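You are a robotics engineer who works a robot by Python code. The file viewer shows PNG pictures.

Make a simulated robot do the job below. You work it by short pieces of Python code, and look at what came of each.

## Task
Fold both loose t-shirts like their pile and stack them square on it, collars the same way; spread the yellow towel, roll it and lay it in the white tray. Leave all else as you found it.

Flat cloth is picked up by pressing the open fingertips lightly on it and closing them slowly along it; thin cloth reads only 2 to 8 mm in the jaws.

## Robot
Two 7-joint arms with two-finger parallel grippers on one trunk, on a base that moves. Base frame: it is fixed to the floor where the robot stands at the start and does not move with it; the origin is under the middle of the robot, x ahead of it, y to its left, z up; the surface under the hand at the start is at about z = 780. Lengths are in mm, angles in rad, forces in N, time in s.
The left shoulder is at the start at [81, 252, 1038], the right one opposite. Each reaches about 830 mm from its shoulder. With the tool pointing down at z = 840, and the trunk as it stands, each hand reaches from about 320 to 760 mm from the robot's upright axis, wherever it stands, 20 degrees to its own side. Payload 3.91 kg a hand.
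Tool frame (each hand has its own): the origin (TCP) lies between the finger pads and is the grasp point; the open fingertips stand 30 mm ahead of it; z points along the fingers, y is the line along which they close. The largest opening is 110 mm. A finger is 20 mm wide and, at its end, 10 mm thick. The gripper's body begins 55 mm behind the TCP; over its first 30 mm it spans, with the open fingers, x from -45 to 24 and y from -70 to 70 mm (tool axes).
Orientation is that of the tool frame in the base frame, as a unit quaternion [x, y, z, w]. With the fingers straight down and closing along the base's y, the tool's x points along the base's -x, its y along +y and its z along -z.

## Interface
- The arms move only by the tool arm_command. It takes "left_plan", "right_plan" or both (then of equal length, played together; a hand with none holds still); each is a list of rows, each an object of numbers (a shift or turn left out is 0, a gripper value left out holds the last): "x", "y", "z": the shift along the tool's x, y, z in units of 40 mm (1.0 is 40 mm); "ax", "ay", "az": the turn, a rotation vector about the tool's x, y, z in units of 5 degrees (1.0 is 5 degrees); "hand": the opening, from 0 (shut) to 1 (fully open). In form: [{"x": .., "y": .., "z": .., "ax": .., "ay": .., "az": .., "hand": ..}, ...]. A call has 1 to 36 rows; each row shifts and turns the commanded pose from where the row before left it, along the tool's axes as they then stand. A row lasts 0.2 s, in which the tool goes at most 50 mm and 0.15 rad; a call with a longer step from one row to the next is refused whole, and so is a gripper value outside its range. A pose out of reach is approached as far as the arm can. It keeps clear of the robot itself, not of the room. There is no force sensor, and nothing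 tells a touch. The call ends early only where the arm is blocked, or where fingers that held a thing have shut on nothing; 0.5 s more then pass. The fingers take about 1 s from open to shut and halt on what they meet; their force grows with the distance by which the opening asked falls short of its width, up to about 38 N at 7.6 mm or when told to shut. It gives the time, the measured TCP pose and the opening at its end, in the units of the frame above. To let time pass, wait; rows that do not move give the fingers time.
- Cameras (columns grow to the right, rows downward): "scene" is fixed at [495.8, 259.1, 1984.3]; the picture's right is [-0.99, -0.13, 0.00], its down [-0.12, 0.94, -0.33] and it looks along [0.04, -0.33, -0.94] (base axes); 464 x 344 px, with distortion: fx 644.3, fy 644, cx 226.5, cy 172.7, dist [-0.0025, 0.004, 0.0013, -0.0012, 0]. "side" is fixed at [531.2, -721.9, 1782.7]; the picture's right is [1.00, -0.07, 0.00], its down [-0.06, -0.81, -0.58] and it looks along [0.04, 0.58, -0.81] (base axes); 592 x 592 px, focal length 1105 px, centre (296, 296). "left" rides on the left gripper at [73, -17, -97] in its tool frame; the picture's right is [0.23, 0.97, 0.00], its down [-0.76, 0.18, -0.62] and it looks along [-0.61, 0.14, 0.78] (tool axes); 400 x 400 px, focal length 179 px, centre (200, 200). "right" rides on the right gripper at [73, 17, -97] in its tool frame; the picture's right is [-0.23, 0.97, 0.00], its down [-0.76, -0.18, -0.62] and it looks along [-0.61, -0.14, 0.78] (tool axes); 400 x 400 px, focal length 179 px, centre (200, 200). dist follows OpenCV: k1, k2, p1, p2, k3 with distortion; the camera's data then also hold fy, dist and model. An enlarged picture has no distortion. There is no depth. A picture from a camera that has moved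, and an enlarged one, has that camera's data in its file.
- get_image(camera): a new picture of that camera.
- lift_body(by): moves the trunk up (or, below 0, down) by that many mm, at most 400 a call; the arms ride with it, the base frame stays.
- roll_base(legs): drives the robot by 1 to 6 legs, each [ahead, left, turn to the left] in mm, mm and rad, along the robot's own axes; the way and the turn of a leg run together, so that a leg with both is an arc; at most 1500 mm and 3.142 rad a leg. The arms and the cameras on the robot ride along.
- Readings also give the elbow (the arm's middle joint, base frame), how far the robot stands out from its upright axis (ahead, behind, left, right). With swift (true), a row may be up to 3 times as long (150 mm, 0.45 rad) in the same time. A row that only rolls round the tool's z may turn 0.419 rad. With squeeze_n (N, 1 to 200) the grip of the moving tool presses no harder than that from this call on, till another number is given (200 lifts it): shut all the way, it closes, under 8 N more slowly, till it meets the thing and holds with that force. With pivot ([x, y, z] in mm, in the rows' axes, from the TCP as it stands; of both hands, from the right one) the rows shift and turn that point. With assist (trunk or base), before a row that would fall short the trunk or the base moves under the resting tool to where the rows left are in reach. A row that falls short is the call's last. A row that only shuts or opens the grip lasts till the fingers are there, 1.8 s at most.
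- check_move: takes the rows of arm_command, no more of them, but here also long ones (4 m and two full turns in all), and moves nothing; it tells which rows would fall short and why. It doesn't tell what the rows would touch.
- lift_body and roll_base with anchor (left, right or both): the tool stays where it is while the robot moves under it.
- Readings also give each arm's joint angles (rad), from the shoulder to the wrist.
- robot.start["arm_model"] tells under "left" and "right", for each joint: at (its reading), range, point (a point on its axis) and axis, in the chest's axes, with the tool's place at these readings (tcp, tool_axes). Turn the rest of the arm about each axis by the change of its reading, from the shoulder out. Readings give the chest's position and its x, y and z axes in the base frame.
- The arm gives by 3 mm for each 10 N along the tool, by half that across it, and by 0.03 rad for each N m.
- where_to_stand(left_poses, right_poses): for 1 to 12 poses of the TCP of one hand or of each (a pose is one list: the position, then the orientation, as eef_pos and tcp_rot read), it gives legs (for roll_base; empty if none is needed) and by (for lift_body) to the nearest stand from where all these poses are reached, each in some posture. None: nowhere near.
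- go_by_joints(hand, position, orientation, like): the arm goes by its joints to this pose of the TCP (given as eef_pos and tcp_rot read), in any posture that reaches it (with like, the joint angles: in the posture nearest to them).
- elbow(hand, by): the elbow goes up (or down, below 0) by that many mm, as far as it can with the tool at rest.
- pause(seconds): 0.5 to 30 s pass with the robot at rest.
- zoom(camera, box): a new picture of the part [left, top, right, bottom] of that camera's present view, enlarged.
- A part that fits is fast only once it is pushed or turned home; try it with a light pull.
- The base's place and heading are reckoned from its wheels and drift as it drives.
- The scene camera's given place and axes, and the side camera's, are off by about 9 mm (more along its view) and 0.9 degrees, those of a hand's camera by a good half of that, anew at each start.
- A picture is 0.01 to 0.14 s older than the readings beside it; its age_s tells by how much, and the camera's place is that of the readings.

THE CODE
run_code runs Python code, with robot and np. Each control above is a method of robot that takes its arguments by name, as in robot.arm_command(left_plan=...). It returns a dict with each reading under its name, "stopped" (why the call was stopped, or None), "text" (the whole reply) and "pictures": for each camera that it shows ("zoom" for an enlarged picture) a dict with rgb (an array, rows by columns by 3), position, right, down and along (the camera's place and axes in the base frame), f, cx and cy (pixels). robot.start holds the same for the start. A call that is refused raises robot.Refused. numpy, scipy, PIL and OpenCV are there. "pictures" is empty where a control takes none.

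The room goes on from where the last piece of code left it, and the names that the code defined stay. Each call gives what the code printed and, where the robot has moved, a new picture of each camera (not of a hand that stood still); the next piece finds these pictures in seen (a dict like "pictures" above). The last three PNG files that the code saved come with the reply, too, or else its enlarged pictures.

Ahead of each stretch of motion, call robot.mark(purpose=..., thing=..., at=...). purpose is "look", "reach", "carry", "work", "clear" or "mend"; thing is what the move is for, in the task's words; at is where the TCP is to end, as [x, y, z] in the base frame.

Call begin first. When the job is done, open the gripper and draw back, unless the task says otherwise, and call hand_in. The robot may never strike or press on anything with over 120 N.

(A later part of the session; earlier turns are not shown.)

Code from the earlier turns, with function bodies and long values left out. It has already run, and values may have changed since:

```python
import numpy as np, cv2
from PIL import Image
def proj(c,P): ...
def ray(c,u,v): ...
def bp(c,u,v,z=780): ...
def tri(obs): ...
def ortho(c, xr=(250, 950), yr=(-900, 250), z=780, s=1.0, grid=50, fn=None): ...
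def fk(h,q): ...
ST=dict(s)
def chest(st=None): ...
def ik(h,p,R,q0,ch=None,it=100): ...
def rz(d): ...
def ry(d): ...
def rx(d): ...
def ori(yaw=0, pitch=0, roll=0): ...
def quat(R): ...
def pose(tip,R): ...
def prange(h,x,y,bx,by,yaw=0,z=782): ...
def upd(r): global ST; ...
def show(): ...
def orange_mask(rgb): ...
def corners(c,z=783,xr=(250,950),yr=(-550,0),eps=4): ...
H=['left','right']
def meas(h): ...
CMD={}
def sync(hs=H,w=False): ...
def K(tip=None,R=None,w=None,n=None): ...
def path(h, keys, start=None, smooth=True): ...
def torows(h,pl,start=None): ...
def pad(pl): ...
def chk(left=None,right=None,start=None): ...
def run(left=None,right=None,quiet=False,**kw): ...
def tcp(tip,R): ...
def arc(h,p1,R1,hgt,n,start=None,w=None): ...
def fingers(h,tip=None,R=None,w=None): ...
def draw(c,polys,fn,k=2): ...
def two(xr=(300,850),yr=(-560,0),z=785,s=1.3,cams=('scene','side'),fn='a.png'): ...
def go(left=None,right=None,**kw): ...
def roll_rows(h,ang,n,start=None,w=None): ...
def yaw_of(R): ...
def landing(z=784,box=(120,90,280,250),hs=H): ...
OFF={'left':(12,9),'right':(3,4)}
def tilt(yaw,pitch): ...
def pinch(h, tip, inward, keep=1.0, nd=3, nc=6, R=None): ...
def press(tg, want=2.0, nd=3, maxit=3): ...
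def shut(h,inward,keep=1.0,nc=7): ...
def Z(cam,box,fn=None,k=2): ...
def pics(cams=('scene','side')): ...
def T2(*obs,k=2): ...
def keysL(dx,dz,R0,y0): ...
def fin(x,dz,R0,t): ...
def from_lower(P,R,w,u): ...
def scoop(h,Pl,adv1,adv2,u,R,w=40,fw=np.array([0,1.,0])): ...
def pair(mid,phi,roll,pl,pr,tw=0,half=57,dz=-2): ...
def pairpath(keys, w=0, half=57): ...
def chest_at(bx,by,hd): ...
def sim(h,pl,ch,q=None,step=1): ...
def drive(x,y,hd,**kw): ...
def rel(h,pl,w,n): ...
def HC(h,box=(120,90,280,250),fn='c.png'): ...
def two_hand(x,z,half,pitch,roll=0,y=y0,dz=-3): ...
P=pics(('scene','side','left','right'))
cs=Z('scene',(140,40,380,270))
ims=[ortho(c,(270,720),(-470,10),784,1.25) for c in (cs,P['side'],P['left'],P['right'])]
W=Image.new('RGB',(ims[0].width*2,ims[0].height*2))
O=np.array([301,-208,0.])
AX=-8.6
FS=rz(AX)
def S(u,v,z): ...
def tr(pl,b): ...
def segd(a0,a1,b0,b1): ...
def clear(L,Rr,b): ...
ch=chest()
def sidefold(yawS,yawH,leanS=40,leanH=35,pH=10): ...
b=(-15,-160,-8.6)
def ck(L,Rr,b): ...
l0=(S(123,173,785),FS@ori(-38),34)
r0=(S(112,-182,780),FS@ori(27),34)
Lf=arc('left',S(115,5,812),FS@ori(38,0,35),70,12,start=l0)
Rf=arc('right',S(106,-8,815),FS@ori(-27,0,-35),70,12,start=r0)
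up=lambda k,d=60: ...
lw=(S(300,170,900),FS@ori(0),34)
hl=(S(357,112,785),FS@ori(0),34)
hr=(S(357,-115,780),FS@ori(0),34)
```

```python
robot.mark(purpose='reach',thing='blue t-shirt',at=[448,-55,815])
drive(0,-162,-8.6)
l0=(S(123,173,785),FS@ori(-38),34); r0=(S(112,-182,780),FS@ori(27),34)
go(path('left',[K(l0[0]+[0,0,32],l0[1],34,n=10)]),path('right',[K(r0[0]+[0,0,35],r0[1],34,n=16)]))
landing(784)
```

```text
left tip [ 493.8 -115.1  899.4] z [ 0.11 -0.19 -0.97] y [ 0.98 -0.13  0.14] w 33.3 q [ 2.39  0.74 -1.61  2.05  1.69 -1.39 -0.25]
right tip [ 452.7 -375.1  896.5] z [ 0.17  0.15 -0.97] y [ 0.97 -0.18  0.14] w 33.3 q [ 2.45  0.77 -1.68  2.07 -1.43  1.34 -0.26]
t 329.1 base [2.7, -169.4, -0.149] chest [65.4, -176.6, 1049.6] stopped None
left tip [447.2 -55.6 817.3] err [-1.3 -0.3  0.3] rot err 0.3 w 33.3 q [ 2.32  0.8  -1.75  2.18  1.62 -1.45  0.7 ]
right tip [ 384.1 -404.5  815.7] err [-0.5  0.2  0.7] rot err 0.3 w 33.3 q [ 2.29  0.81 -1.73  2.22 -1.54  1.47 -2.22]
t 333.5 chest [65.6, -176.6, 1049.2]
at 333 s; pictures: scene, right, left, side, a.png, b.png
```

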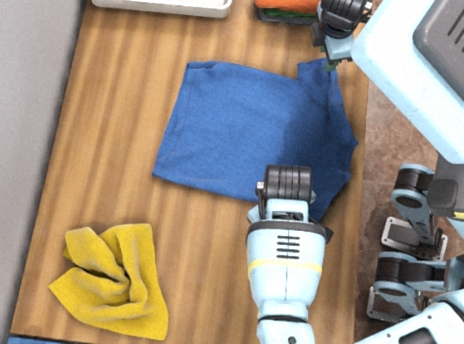

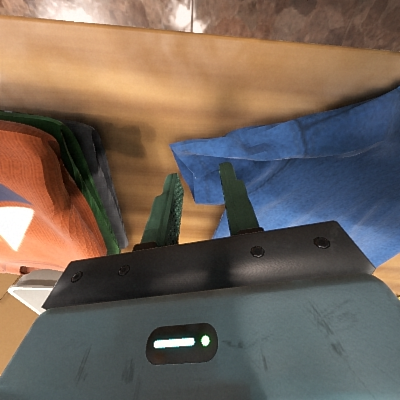

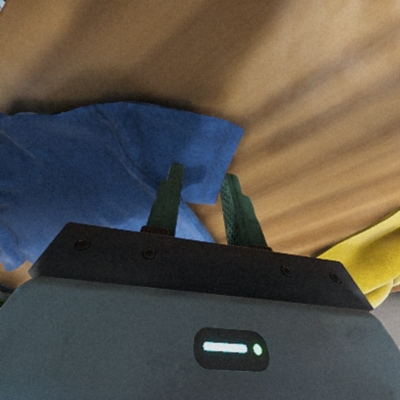

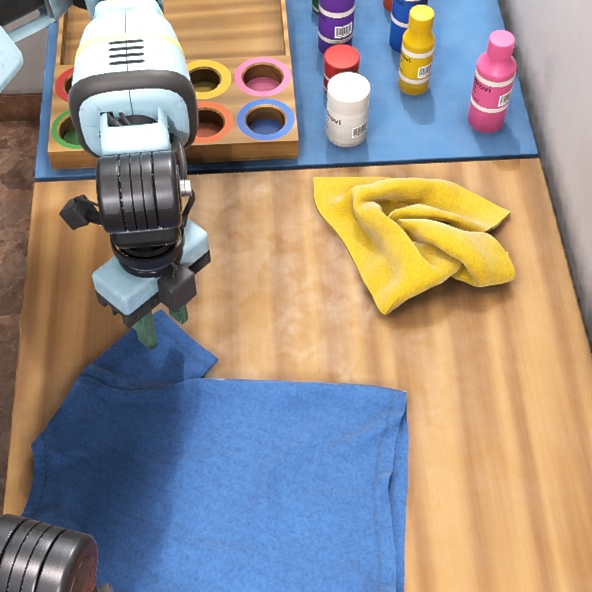

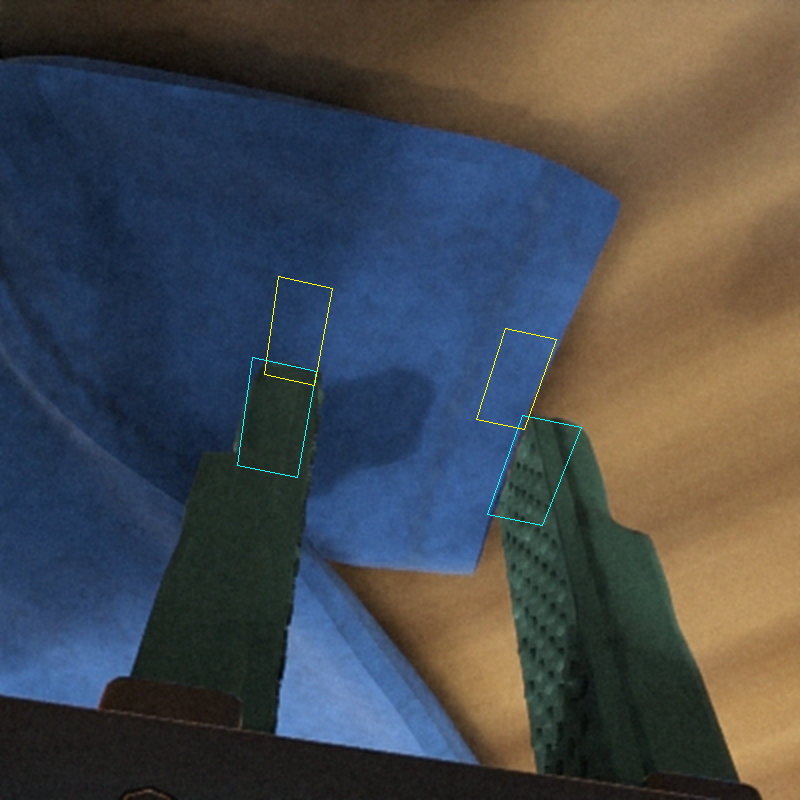

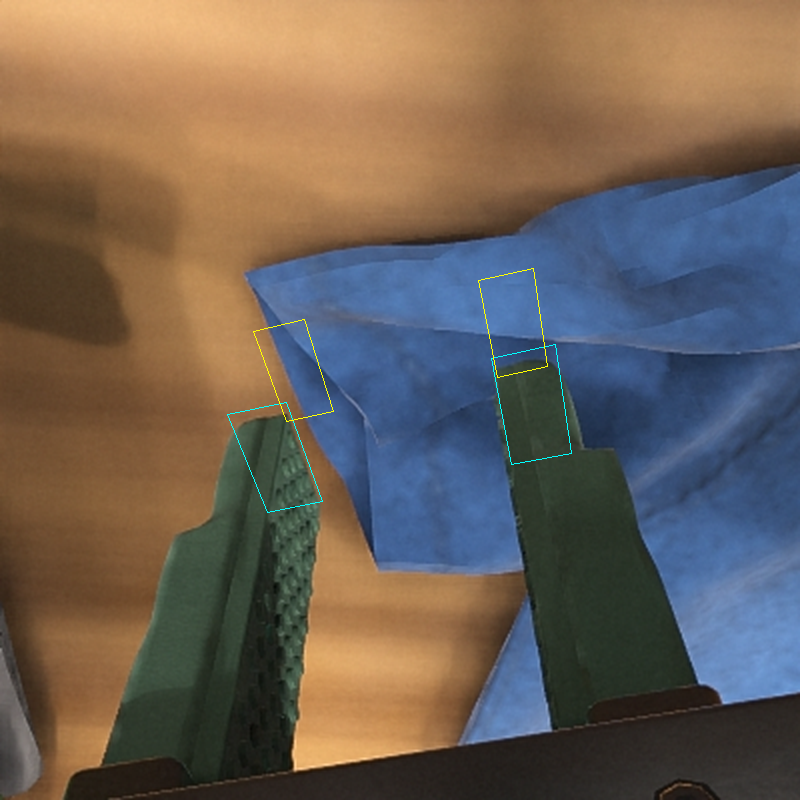

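```python
run(path('left',[K(S(125,175,800),n=2)]),path('right',[K(S(120,-173,800),n=2)]),quiet=True)
press({'left':S(125,175,781),'right':S(120,-173,776)})
nl=(FS@[-0.61,-0.79,0])[:2]; nr=(FS@[-0.462,0.887,0])[:2]
go(shut('left',nl,keep=0.8),shut('right',nr,keep=0.8))
c3=HC('left',fn='a.png'); c4=HC('right',fn='b.png')
```

```text
held back {'left': np.float64(2.0), 'right': np.float64(2.2)} {'left': np.float64(783.0), 'right': np.float64(778.2)}
left tip [441.6 -61.9 782.9] err [-0.5  0.   1.9] rot err 0.1 w 4.4 q [ 2.26  0.77 -1.81  2.18  1.54 -1.4   0.74]
right tip [ 389.5 -385.4  778.2] err [-0.4  0.3  2.2] rot err 0.2 w 5.5 q [ 2.22  0.74 -1.78  2.18 -1.63  1.41 -2.17]
t 337.4 chest [65.4, -176.7, 1049.1]
at 337 s; pictures: scene, right, left, side, a.png, b.png
```

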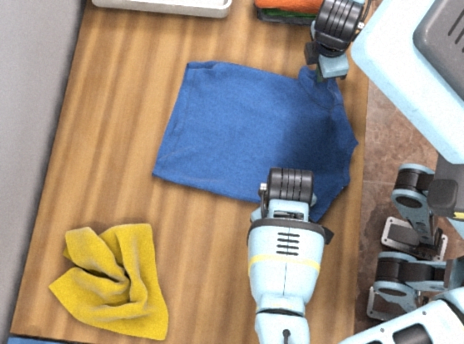

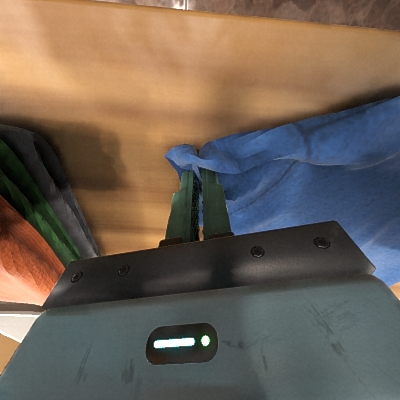

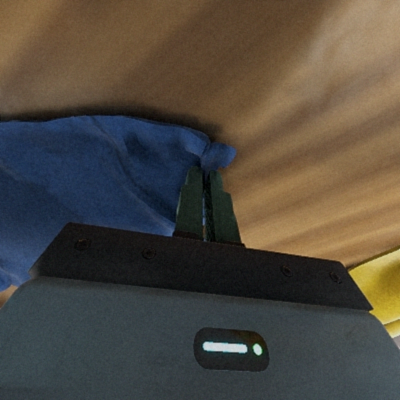

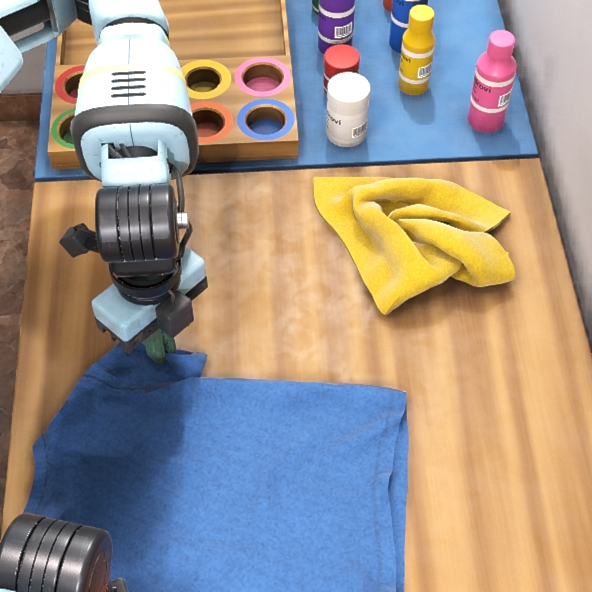

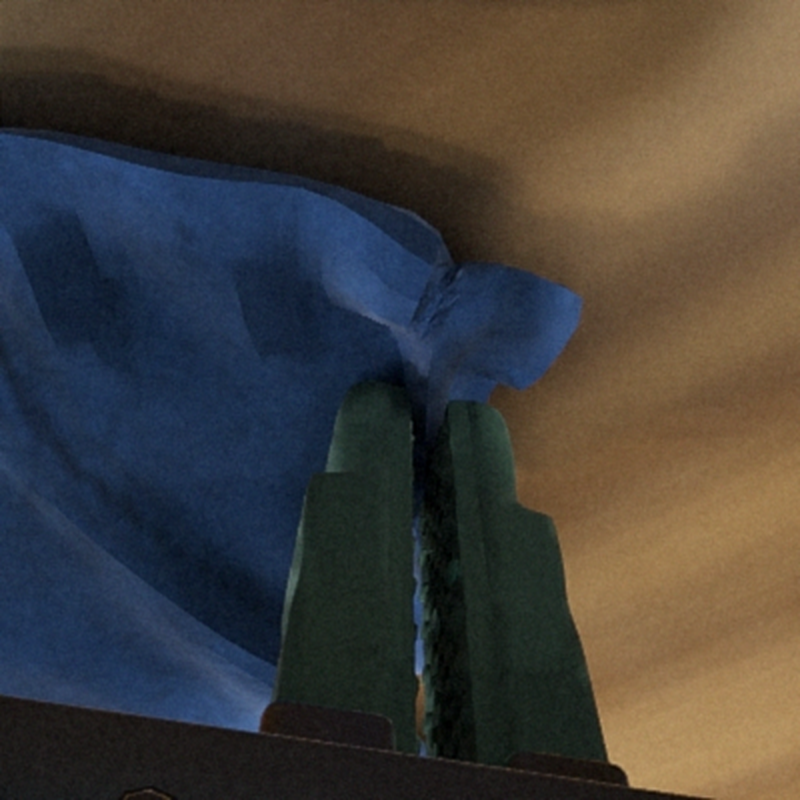

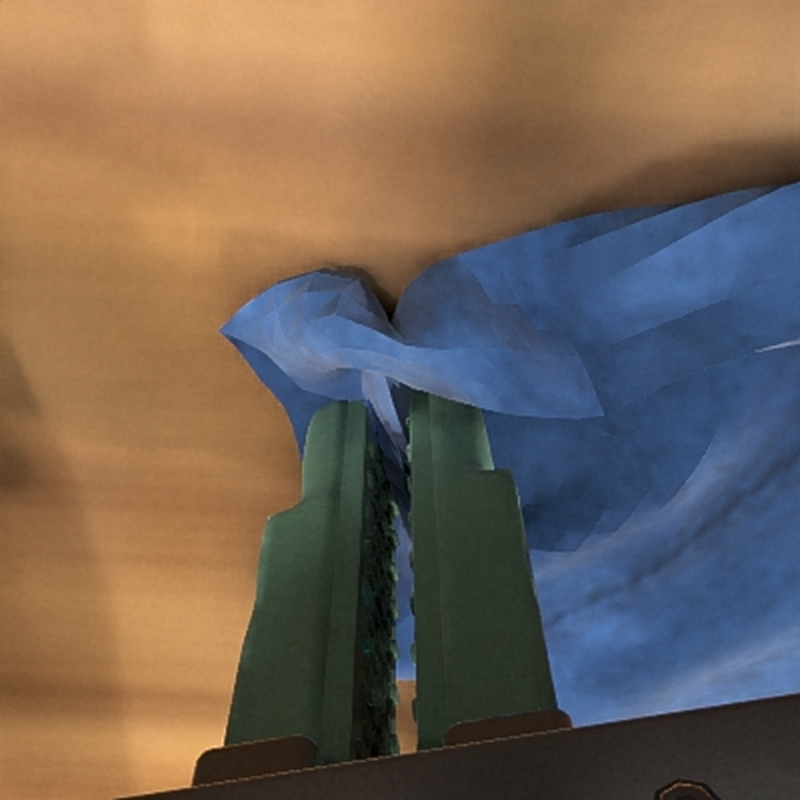

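```python
def UV(p): return np.round((FS.T@(np.array(p,float)-O))[:3],1)
robot.mark(purpose='work',thing='blue t-shirt',at=[420,-210,840])
Lf=arc('left',S(117,22,818),FS@ori(34,0,30),64,14)
Rf=path('right',[K(S(114,-163,783),FS@rx(14)@ori(27),n=5)])
go(Lf,Rf)
def sview(z=790,cams=('scene','side'),fn='a.png',ur=(-30,420),vr=(-240,240),s=1.3,zoom=None):
    ims=[]
    for c in cams:
        if isinstance(c,str):
            if c=='scene': c=Z('scene',zoom or (140,30,380,270))
            elif c in H:
                h=c; c=dict(pics([h])[h]); c['cx']+=OFF[h][0]*0.4; c['cy']+=OFF[h][1]*0.4
            else: c=pics([c])[c]
        c=dict(c); c['position']=FS.T@(np.array(c['position'])-O)
        for k in('right','down','along'): c[k]=FS.T@np.array(c[k])
        ims.append(ortho(c,ur,vr,z,s))
    nx=2 if len(ims)>1 else 1; ny=(len(ims)+1)//2
    W=Image.new('RGB',(ims[0].width*nx,ims[0].height*ny))
    for i,im in enumerate(ims): W.paste(im,((i%2)*im.width,(i//2)*im.height))
    W.save(fn)
sview(788)
c2=Z('side',(20,300,440,592),'b.png')
```

```text
left tip [ 419.4 -203.6  818.3] err [-0.6  0.2  0.3] rot err 0.4 w 4.4 q [ 2.34  0.   -1.88  1.5   2.01 -1.76  2.02]
right tip [ 389.  -385.7  783.8] err [-0.4  0.5  0.8] rot err 0.3 w 5.2 q [ 2.16  0.92 -1.71  2.22 -1.59  1.23 -2.31]
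t 340.5 chest [65.7, -176.7, 1049.3]
at 341 s; pictures: scene, right, left, side, a.png, b.png
```

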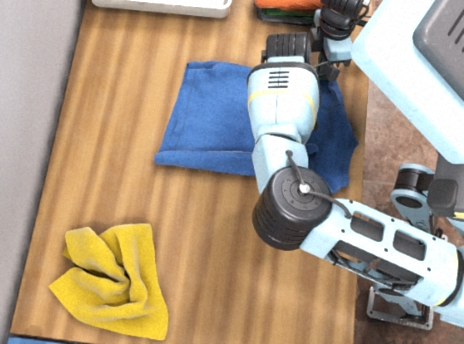

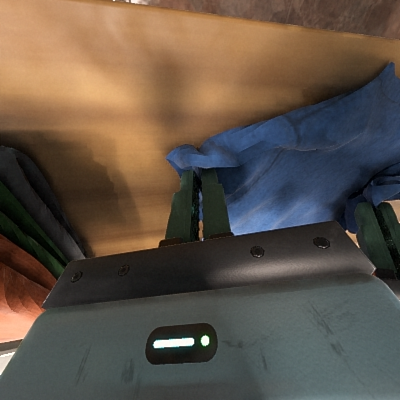

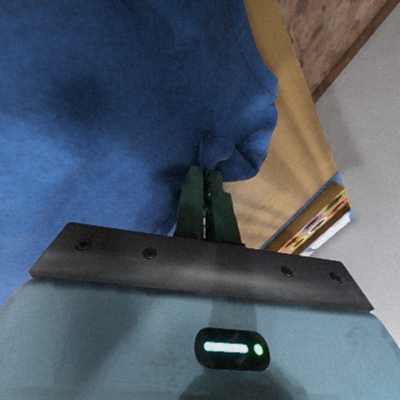

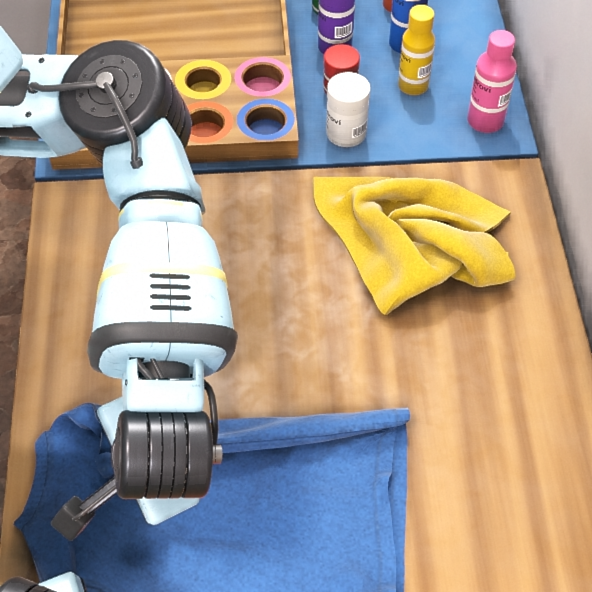

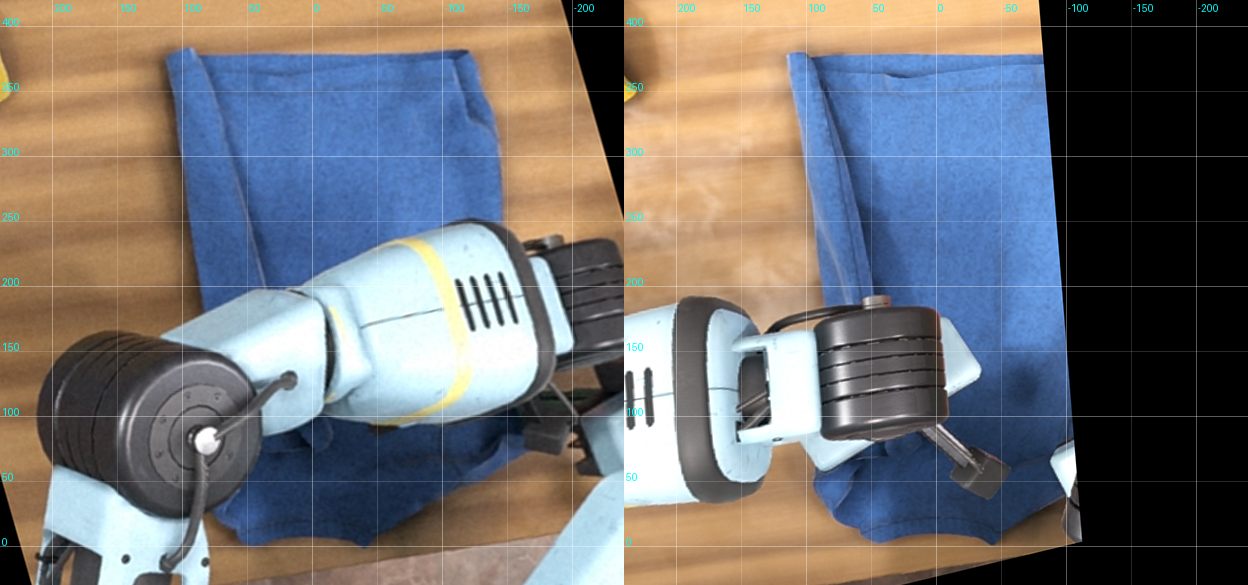

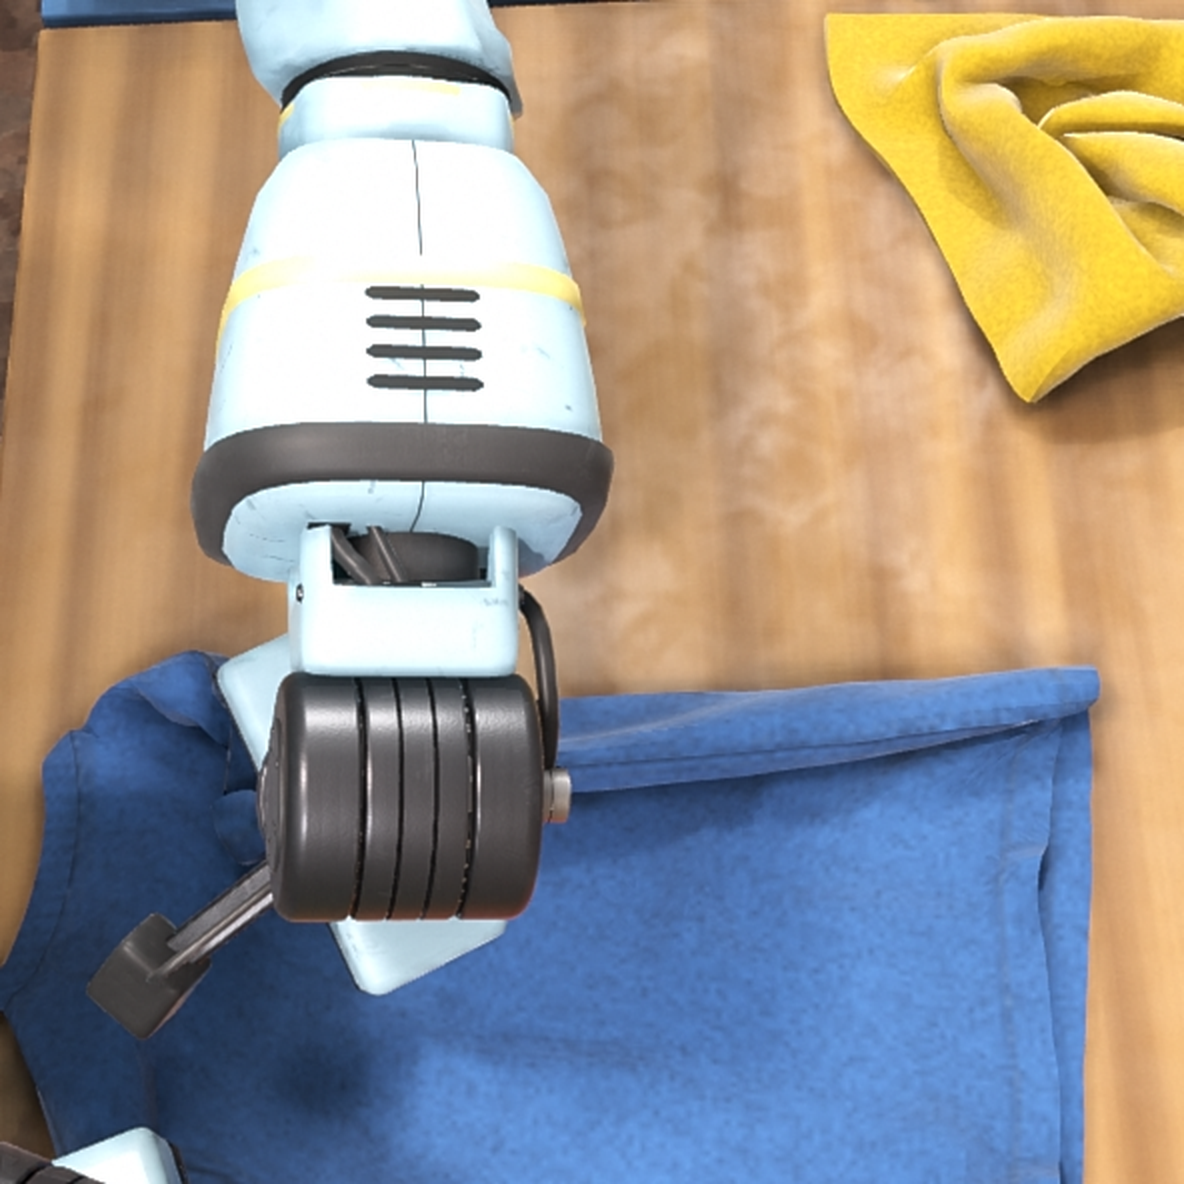

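```python
R1=FS@ori(40,0,33)
Lf=path('left',[K(S(114,10,802),R1,n=4),K(S(114,9,802),w=20,n=3),K(S(124,-4,812),w=24,n=2),K(S(136,-16,850),w=26,n=2)])
go(Lf,None,quiet=True)
robot.mark(purpose='clear',thing='blue t-shirt',at=[640,-130,900])
go(path('left',[K(S(200,60,895),FS@ori(25,0,10),28,n=5),K(S(320,150,880),FS@ori(0,0,0),30,n=6)]),None)
sview(788)
c2=Z('side',(20,300,440,592),'b.png')
```

```text
left tip [ 640.  -107.3  880.8] err [0.2 0.2 0.8] rot err 0.3 w 30.3 q [ 2.37  0.42 -1.75  1.26  1.78 -1.54  0.82]
t 346.8 chest [65.4, -176.7, 1050.3]
at 348 s; pictures: scene, left, side, a.png, b.png
```

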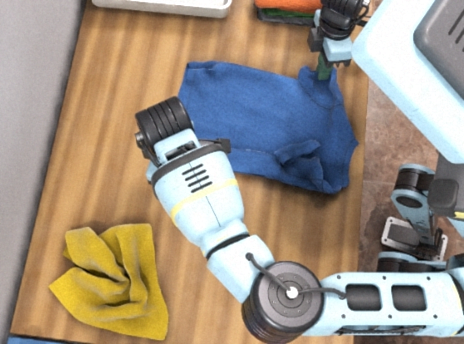

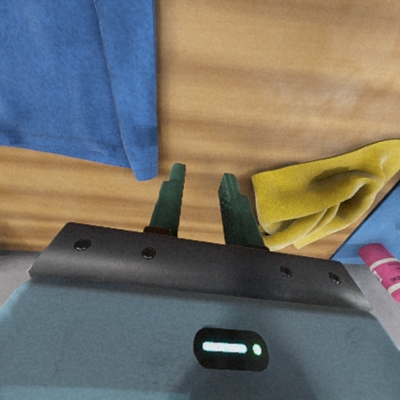

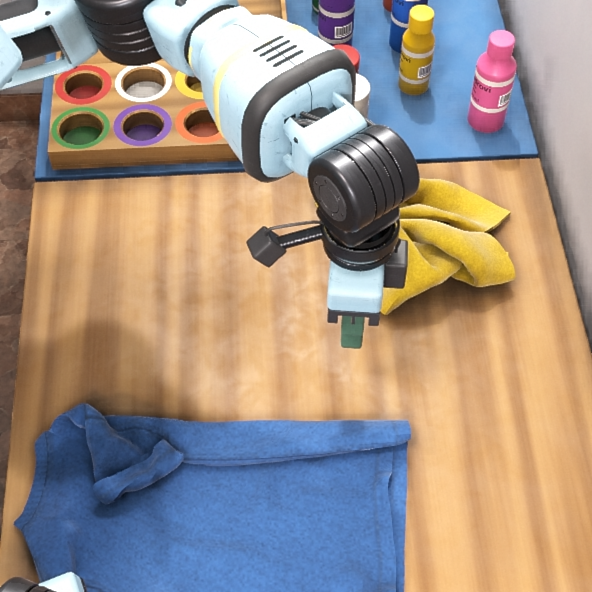

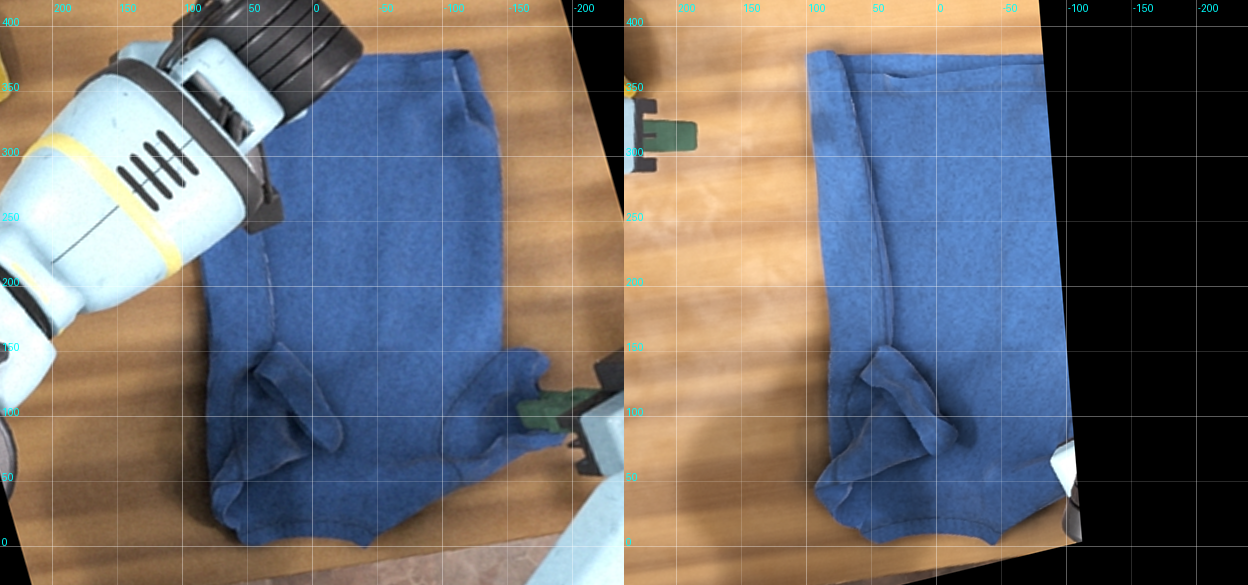

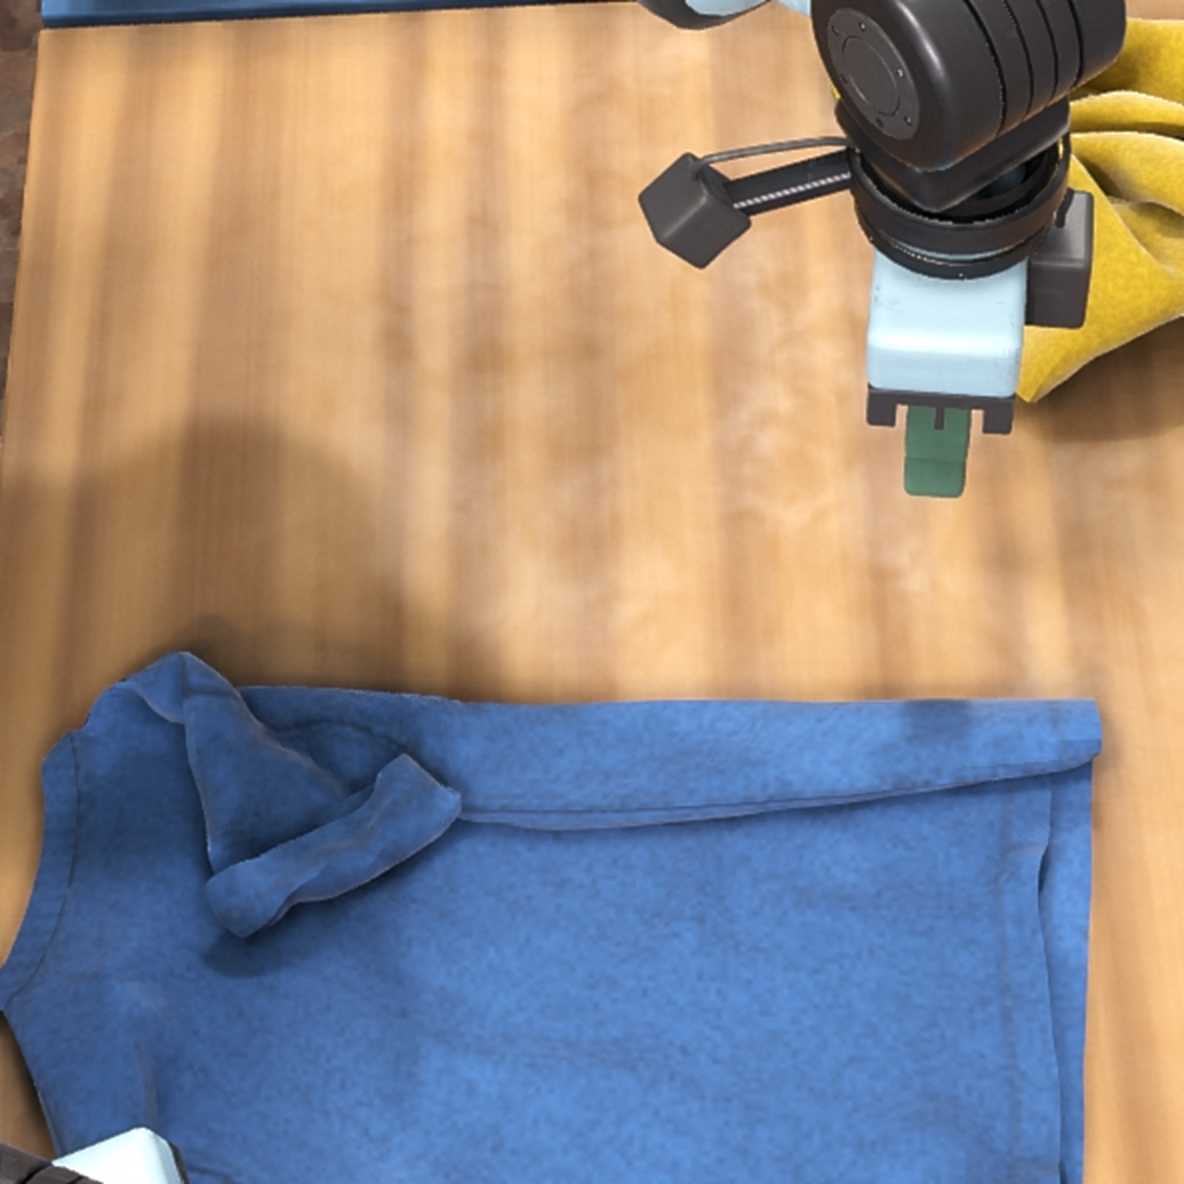

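```python
c1=Z('scene',(260,120,360,210),'a.png'); c2=Z('side',(20,380,200,560),'b.png')
```

```text
at 348 s; pictures: a.png, b.png
```

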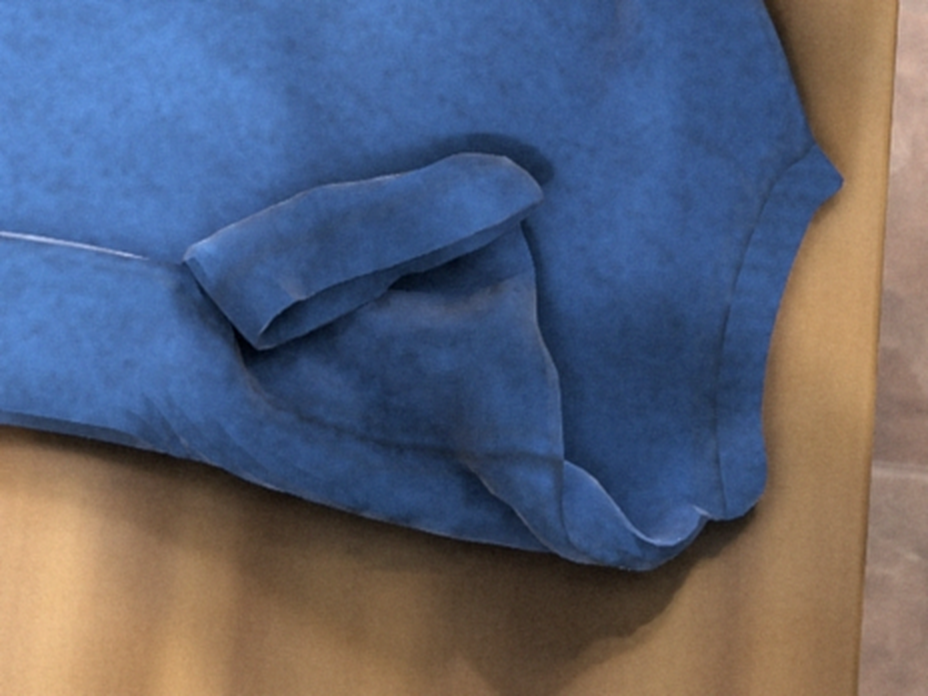

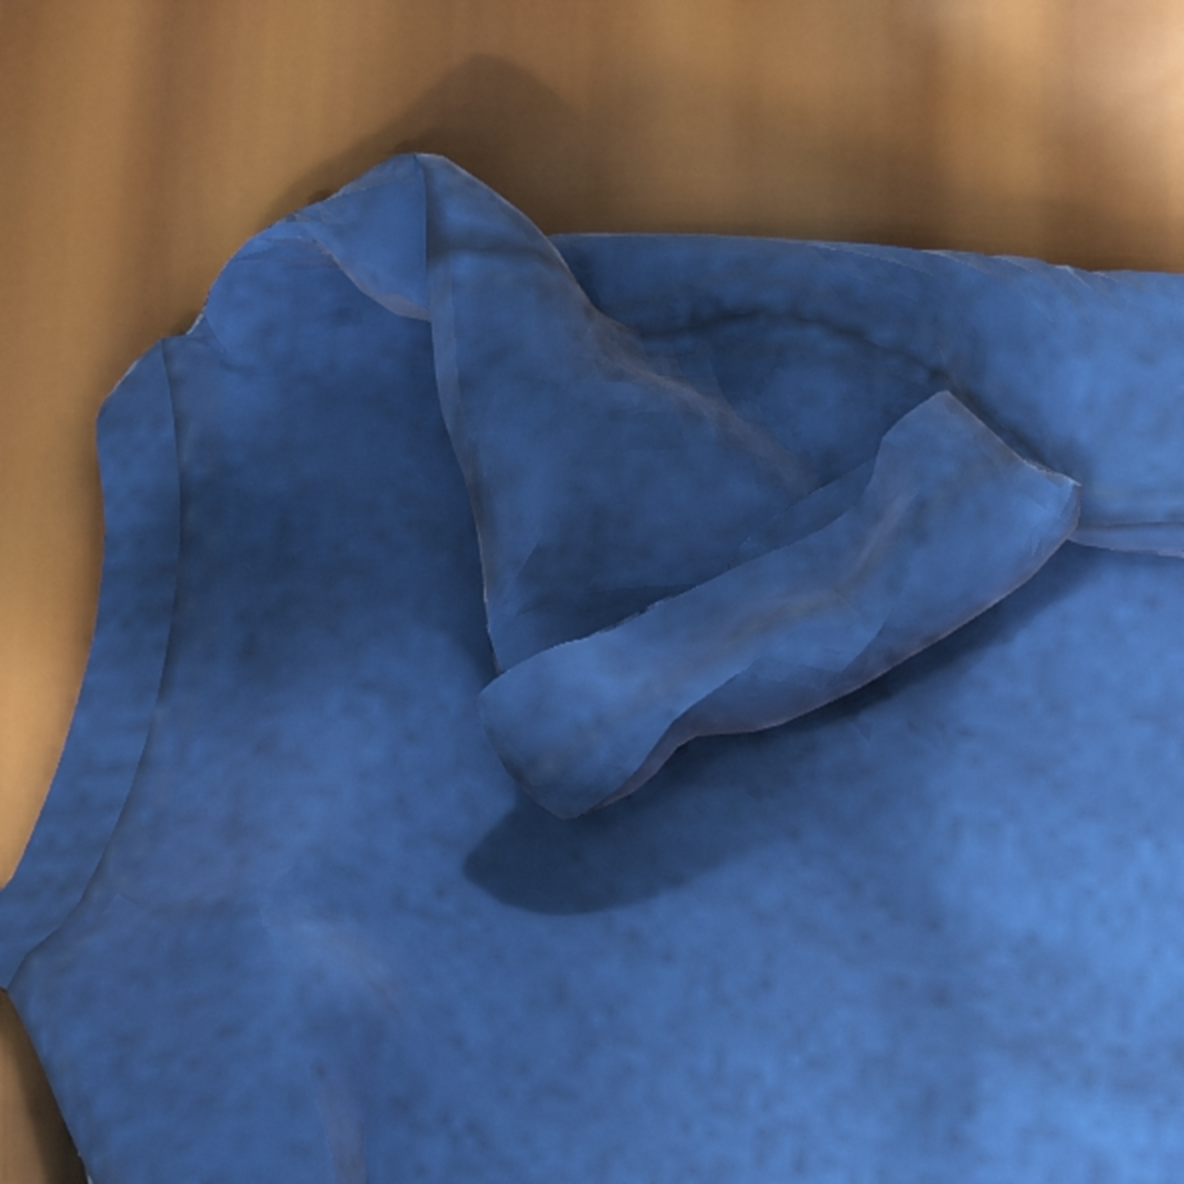

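```python
for nm,a,b_ in [('cuff underarm',(257,348),(945,392)),('fold underarm',(186,260),(1078,487)),('cuff top',(542,197),(482,697)),('fold top',(470,153),(570,817)),('shoulder pt',(562,460),(428,255)),('shoulder peak',(565,555),(422,155)),('armhole mid',(330,430),(790,315))]:
    p,e=T2((c1,a),(c2,b_)); print(nm,UV(p),e)
```

```text
cuff underarm [133.9  50.6 802. ] 0.7
fold underarm [156.7  33.8 806. ] 0.6
cuff top [ 73.9  -7.  807. ] 0.7
fold top [ 91.  -19.6 795. ] 2.5
shoulder pt [ 53.2  62.7 813. ] 0.7
shoulder peak [ 47.  84. 805.] 1.0
armhole mid [108.5  65.  798. ] 1.1
at 348 s; pictures: none, as the robot has not moved
```

```python
robot.mark(purpose='work',thing='blue t-shirt',at=[418,-215,815])
a=np.array([0.69,-0.72,0]); Rsp=FS@ori(44,0,-3)
go(path('left',[K(S(130,70,860),FS@ori(36,0,-2),0,n=7),K(S(93,34,822),Rsp,0,n=3),K(S(93,34,795),n=2)]),None,quiet=True)
press({'left':S(93,34,783)},want=1.2,nd=2,maxit=2)
p0=CMD['left'][0]
go(path('left',[K(p0+FS@a*29+[0,0,1.5],w=58,n=8),K(n=1)],smooth=False),None)
c3=HC('left',(80,60,320,300),fn='a.png')
```

```text
held back {'left': np.float64(2.0)} {'left': np.float64(785.0)}
left tip [ 414.4 -211.6  786.3] err [-0.3  0.3  1.8] rot err 0.4 w 57.7 q [ 2.35  0.3  -1.87  1.99  1.61 -1.25  2.44]
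t 353.4 chest [65.5, -176.8, 1049.6]
at 353 s; pictures: scene, left, side, a.png
```

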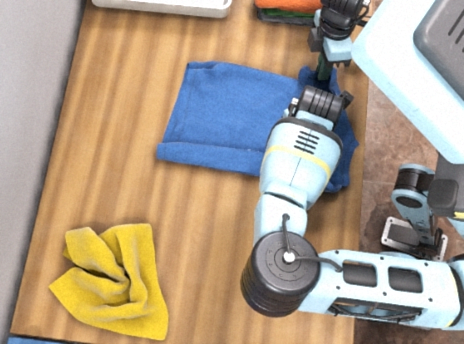

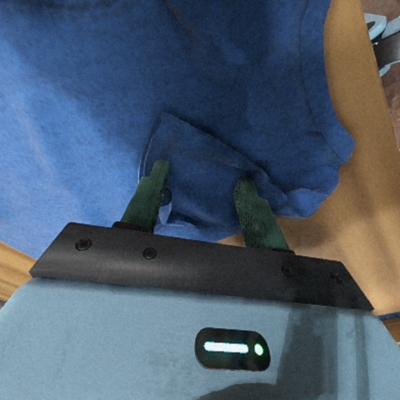

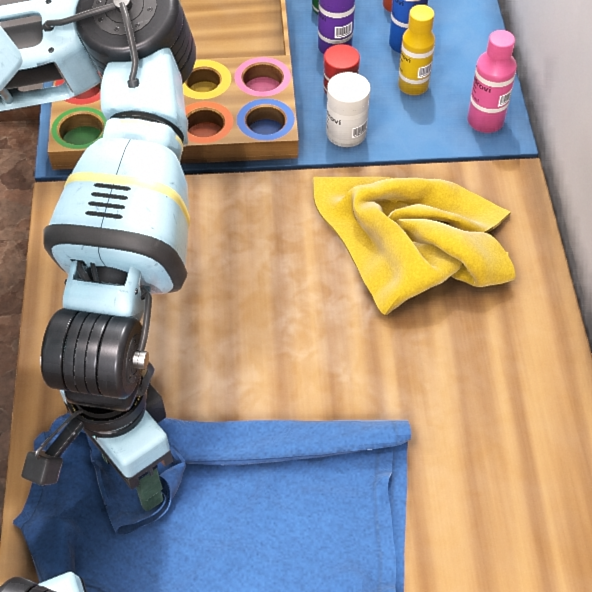

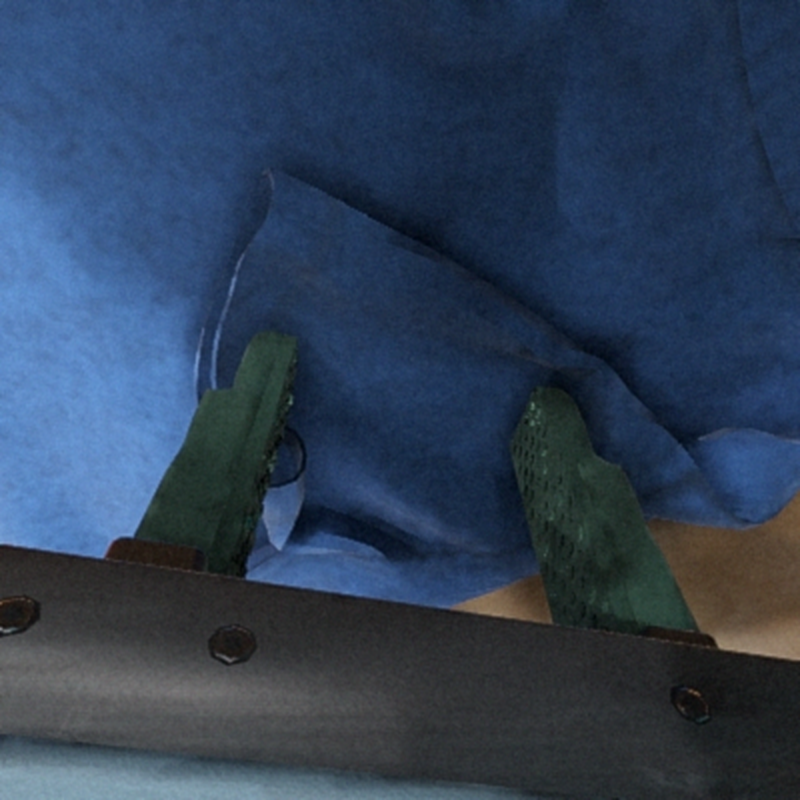

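```python
p1=CMD['left'][0]
go(path('left',[K(p1+FS@a*10+[0,0,0.8],w=78,n=4),K(n=1),K(p1+FS@a*10+[0,0,45],n=3)],smooth=False),None,quiet=True)
robot.mark(purpose='reach',thing='blue t-shirt',at=[660,-150,880])
go(path('left',[K(S(200,60,875),FS@ori(25,0,0),50,n=5),K(S(345,125,860),FS@ori(0,0,0),34,n=6)]),None)
sview(790)
c2=Z('side',(20,300,440,592),'b.png')
```

```text
left tip [ 660.6 -135.5  860.1] err [-0.2  0.5  0.1] rot err 0.5 w 34.0 q [ 2.31  0.3  -1.74  1.08  1.76 -1.54  0.76]
t 358.0 chest [65.7, -176.6, 1049.6]
at 358 s; pictures: scene, left, side, a.png, b.png
```

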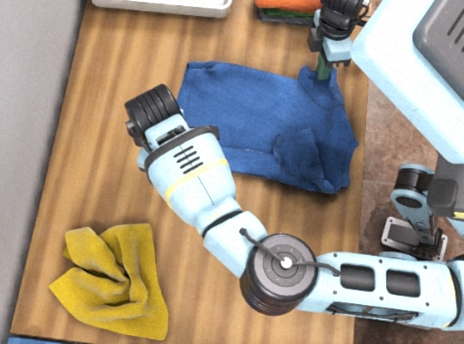

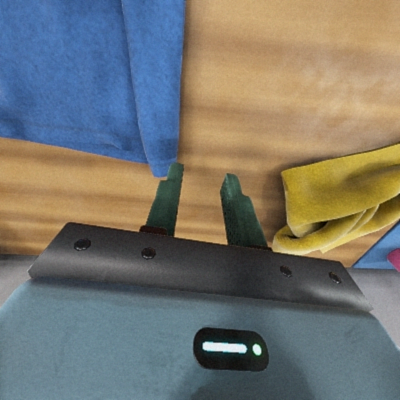

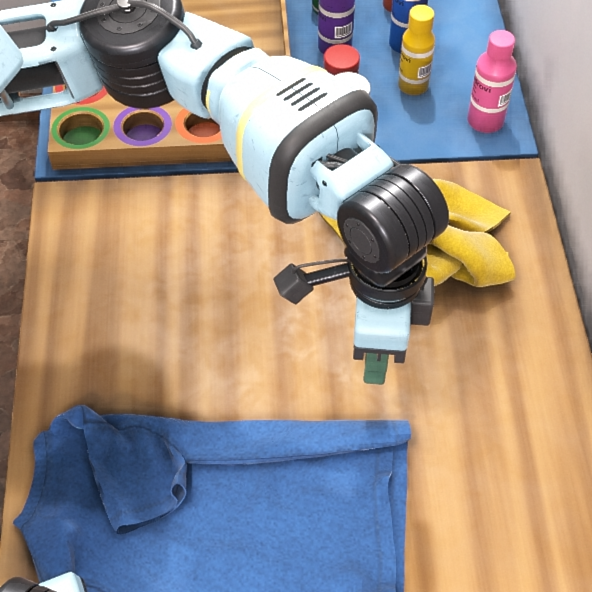

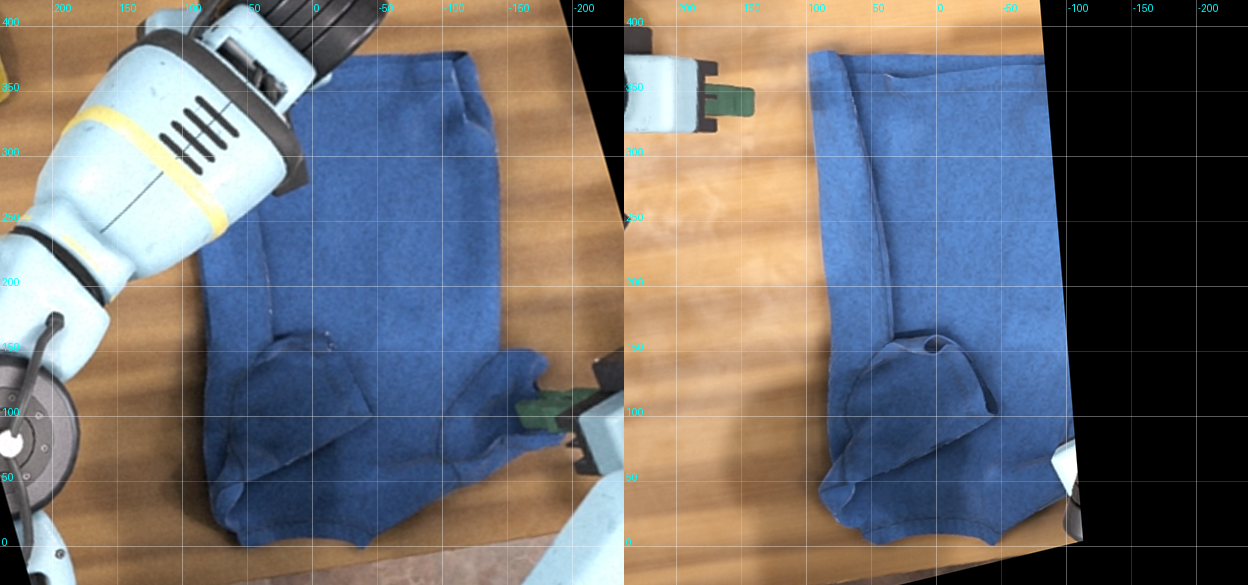

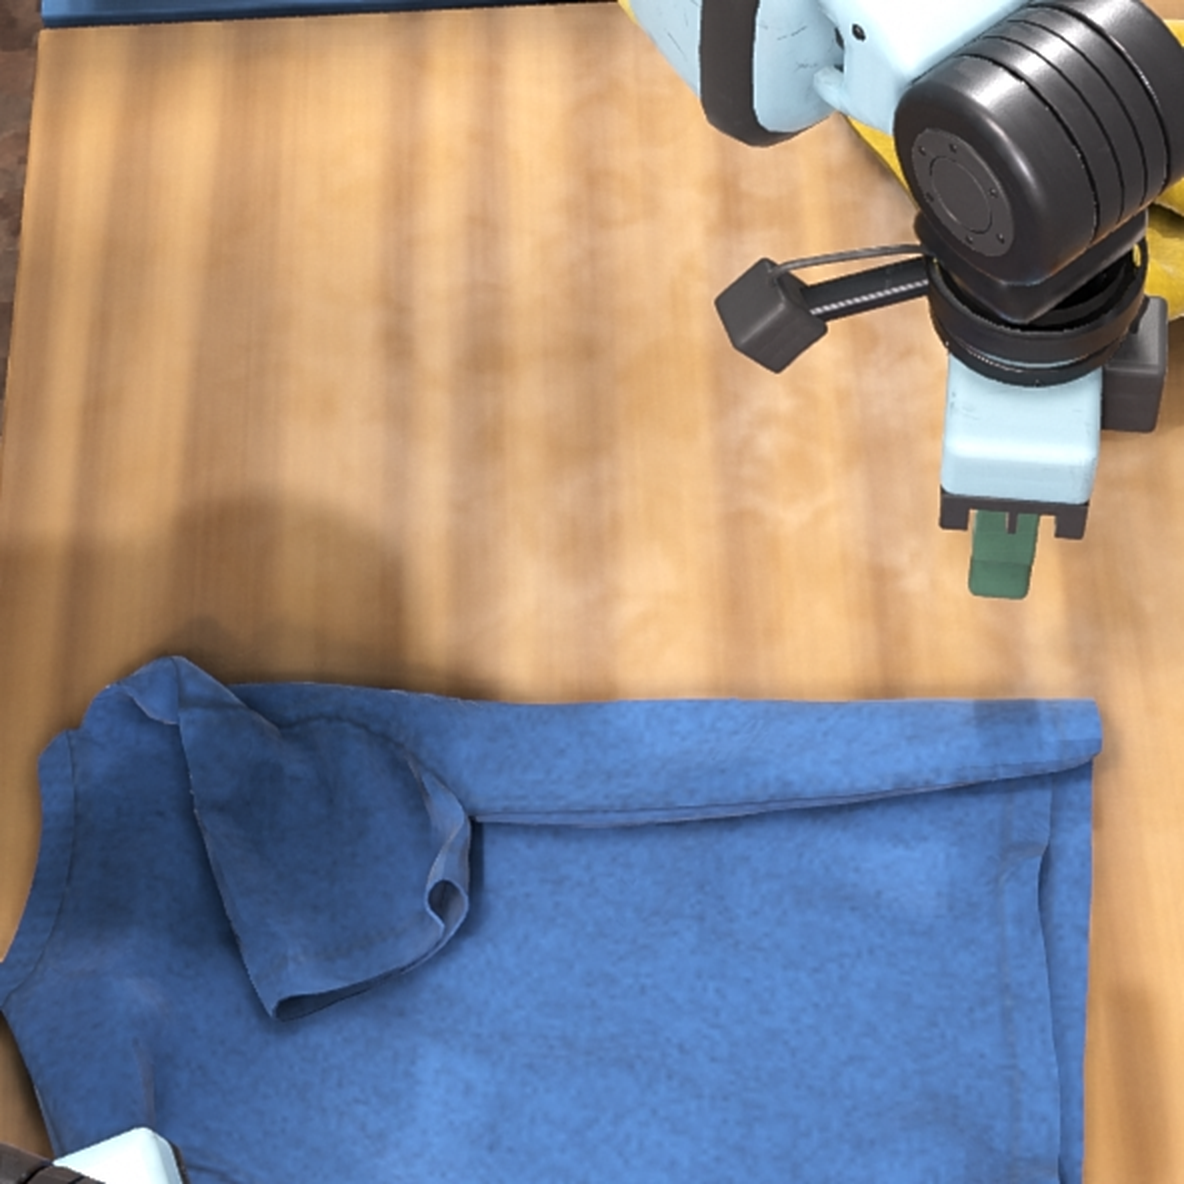

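```python
c3=HC('left',(80,60,240,220),fn='a.png'); c2=Z('side',(320,390,440,510),'b.png')
```

```text
at 358 s; pictures: a.png, b.png
```

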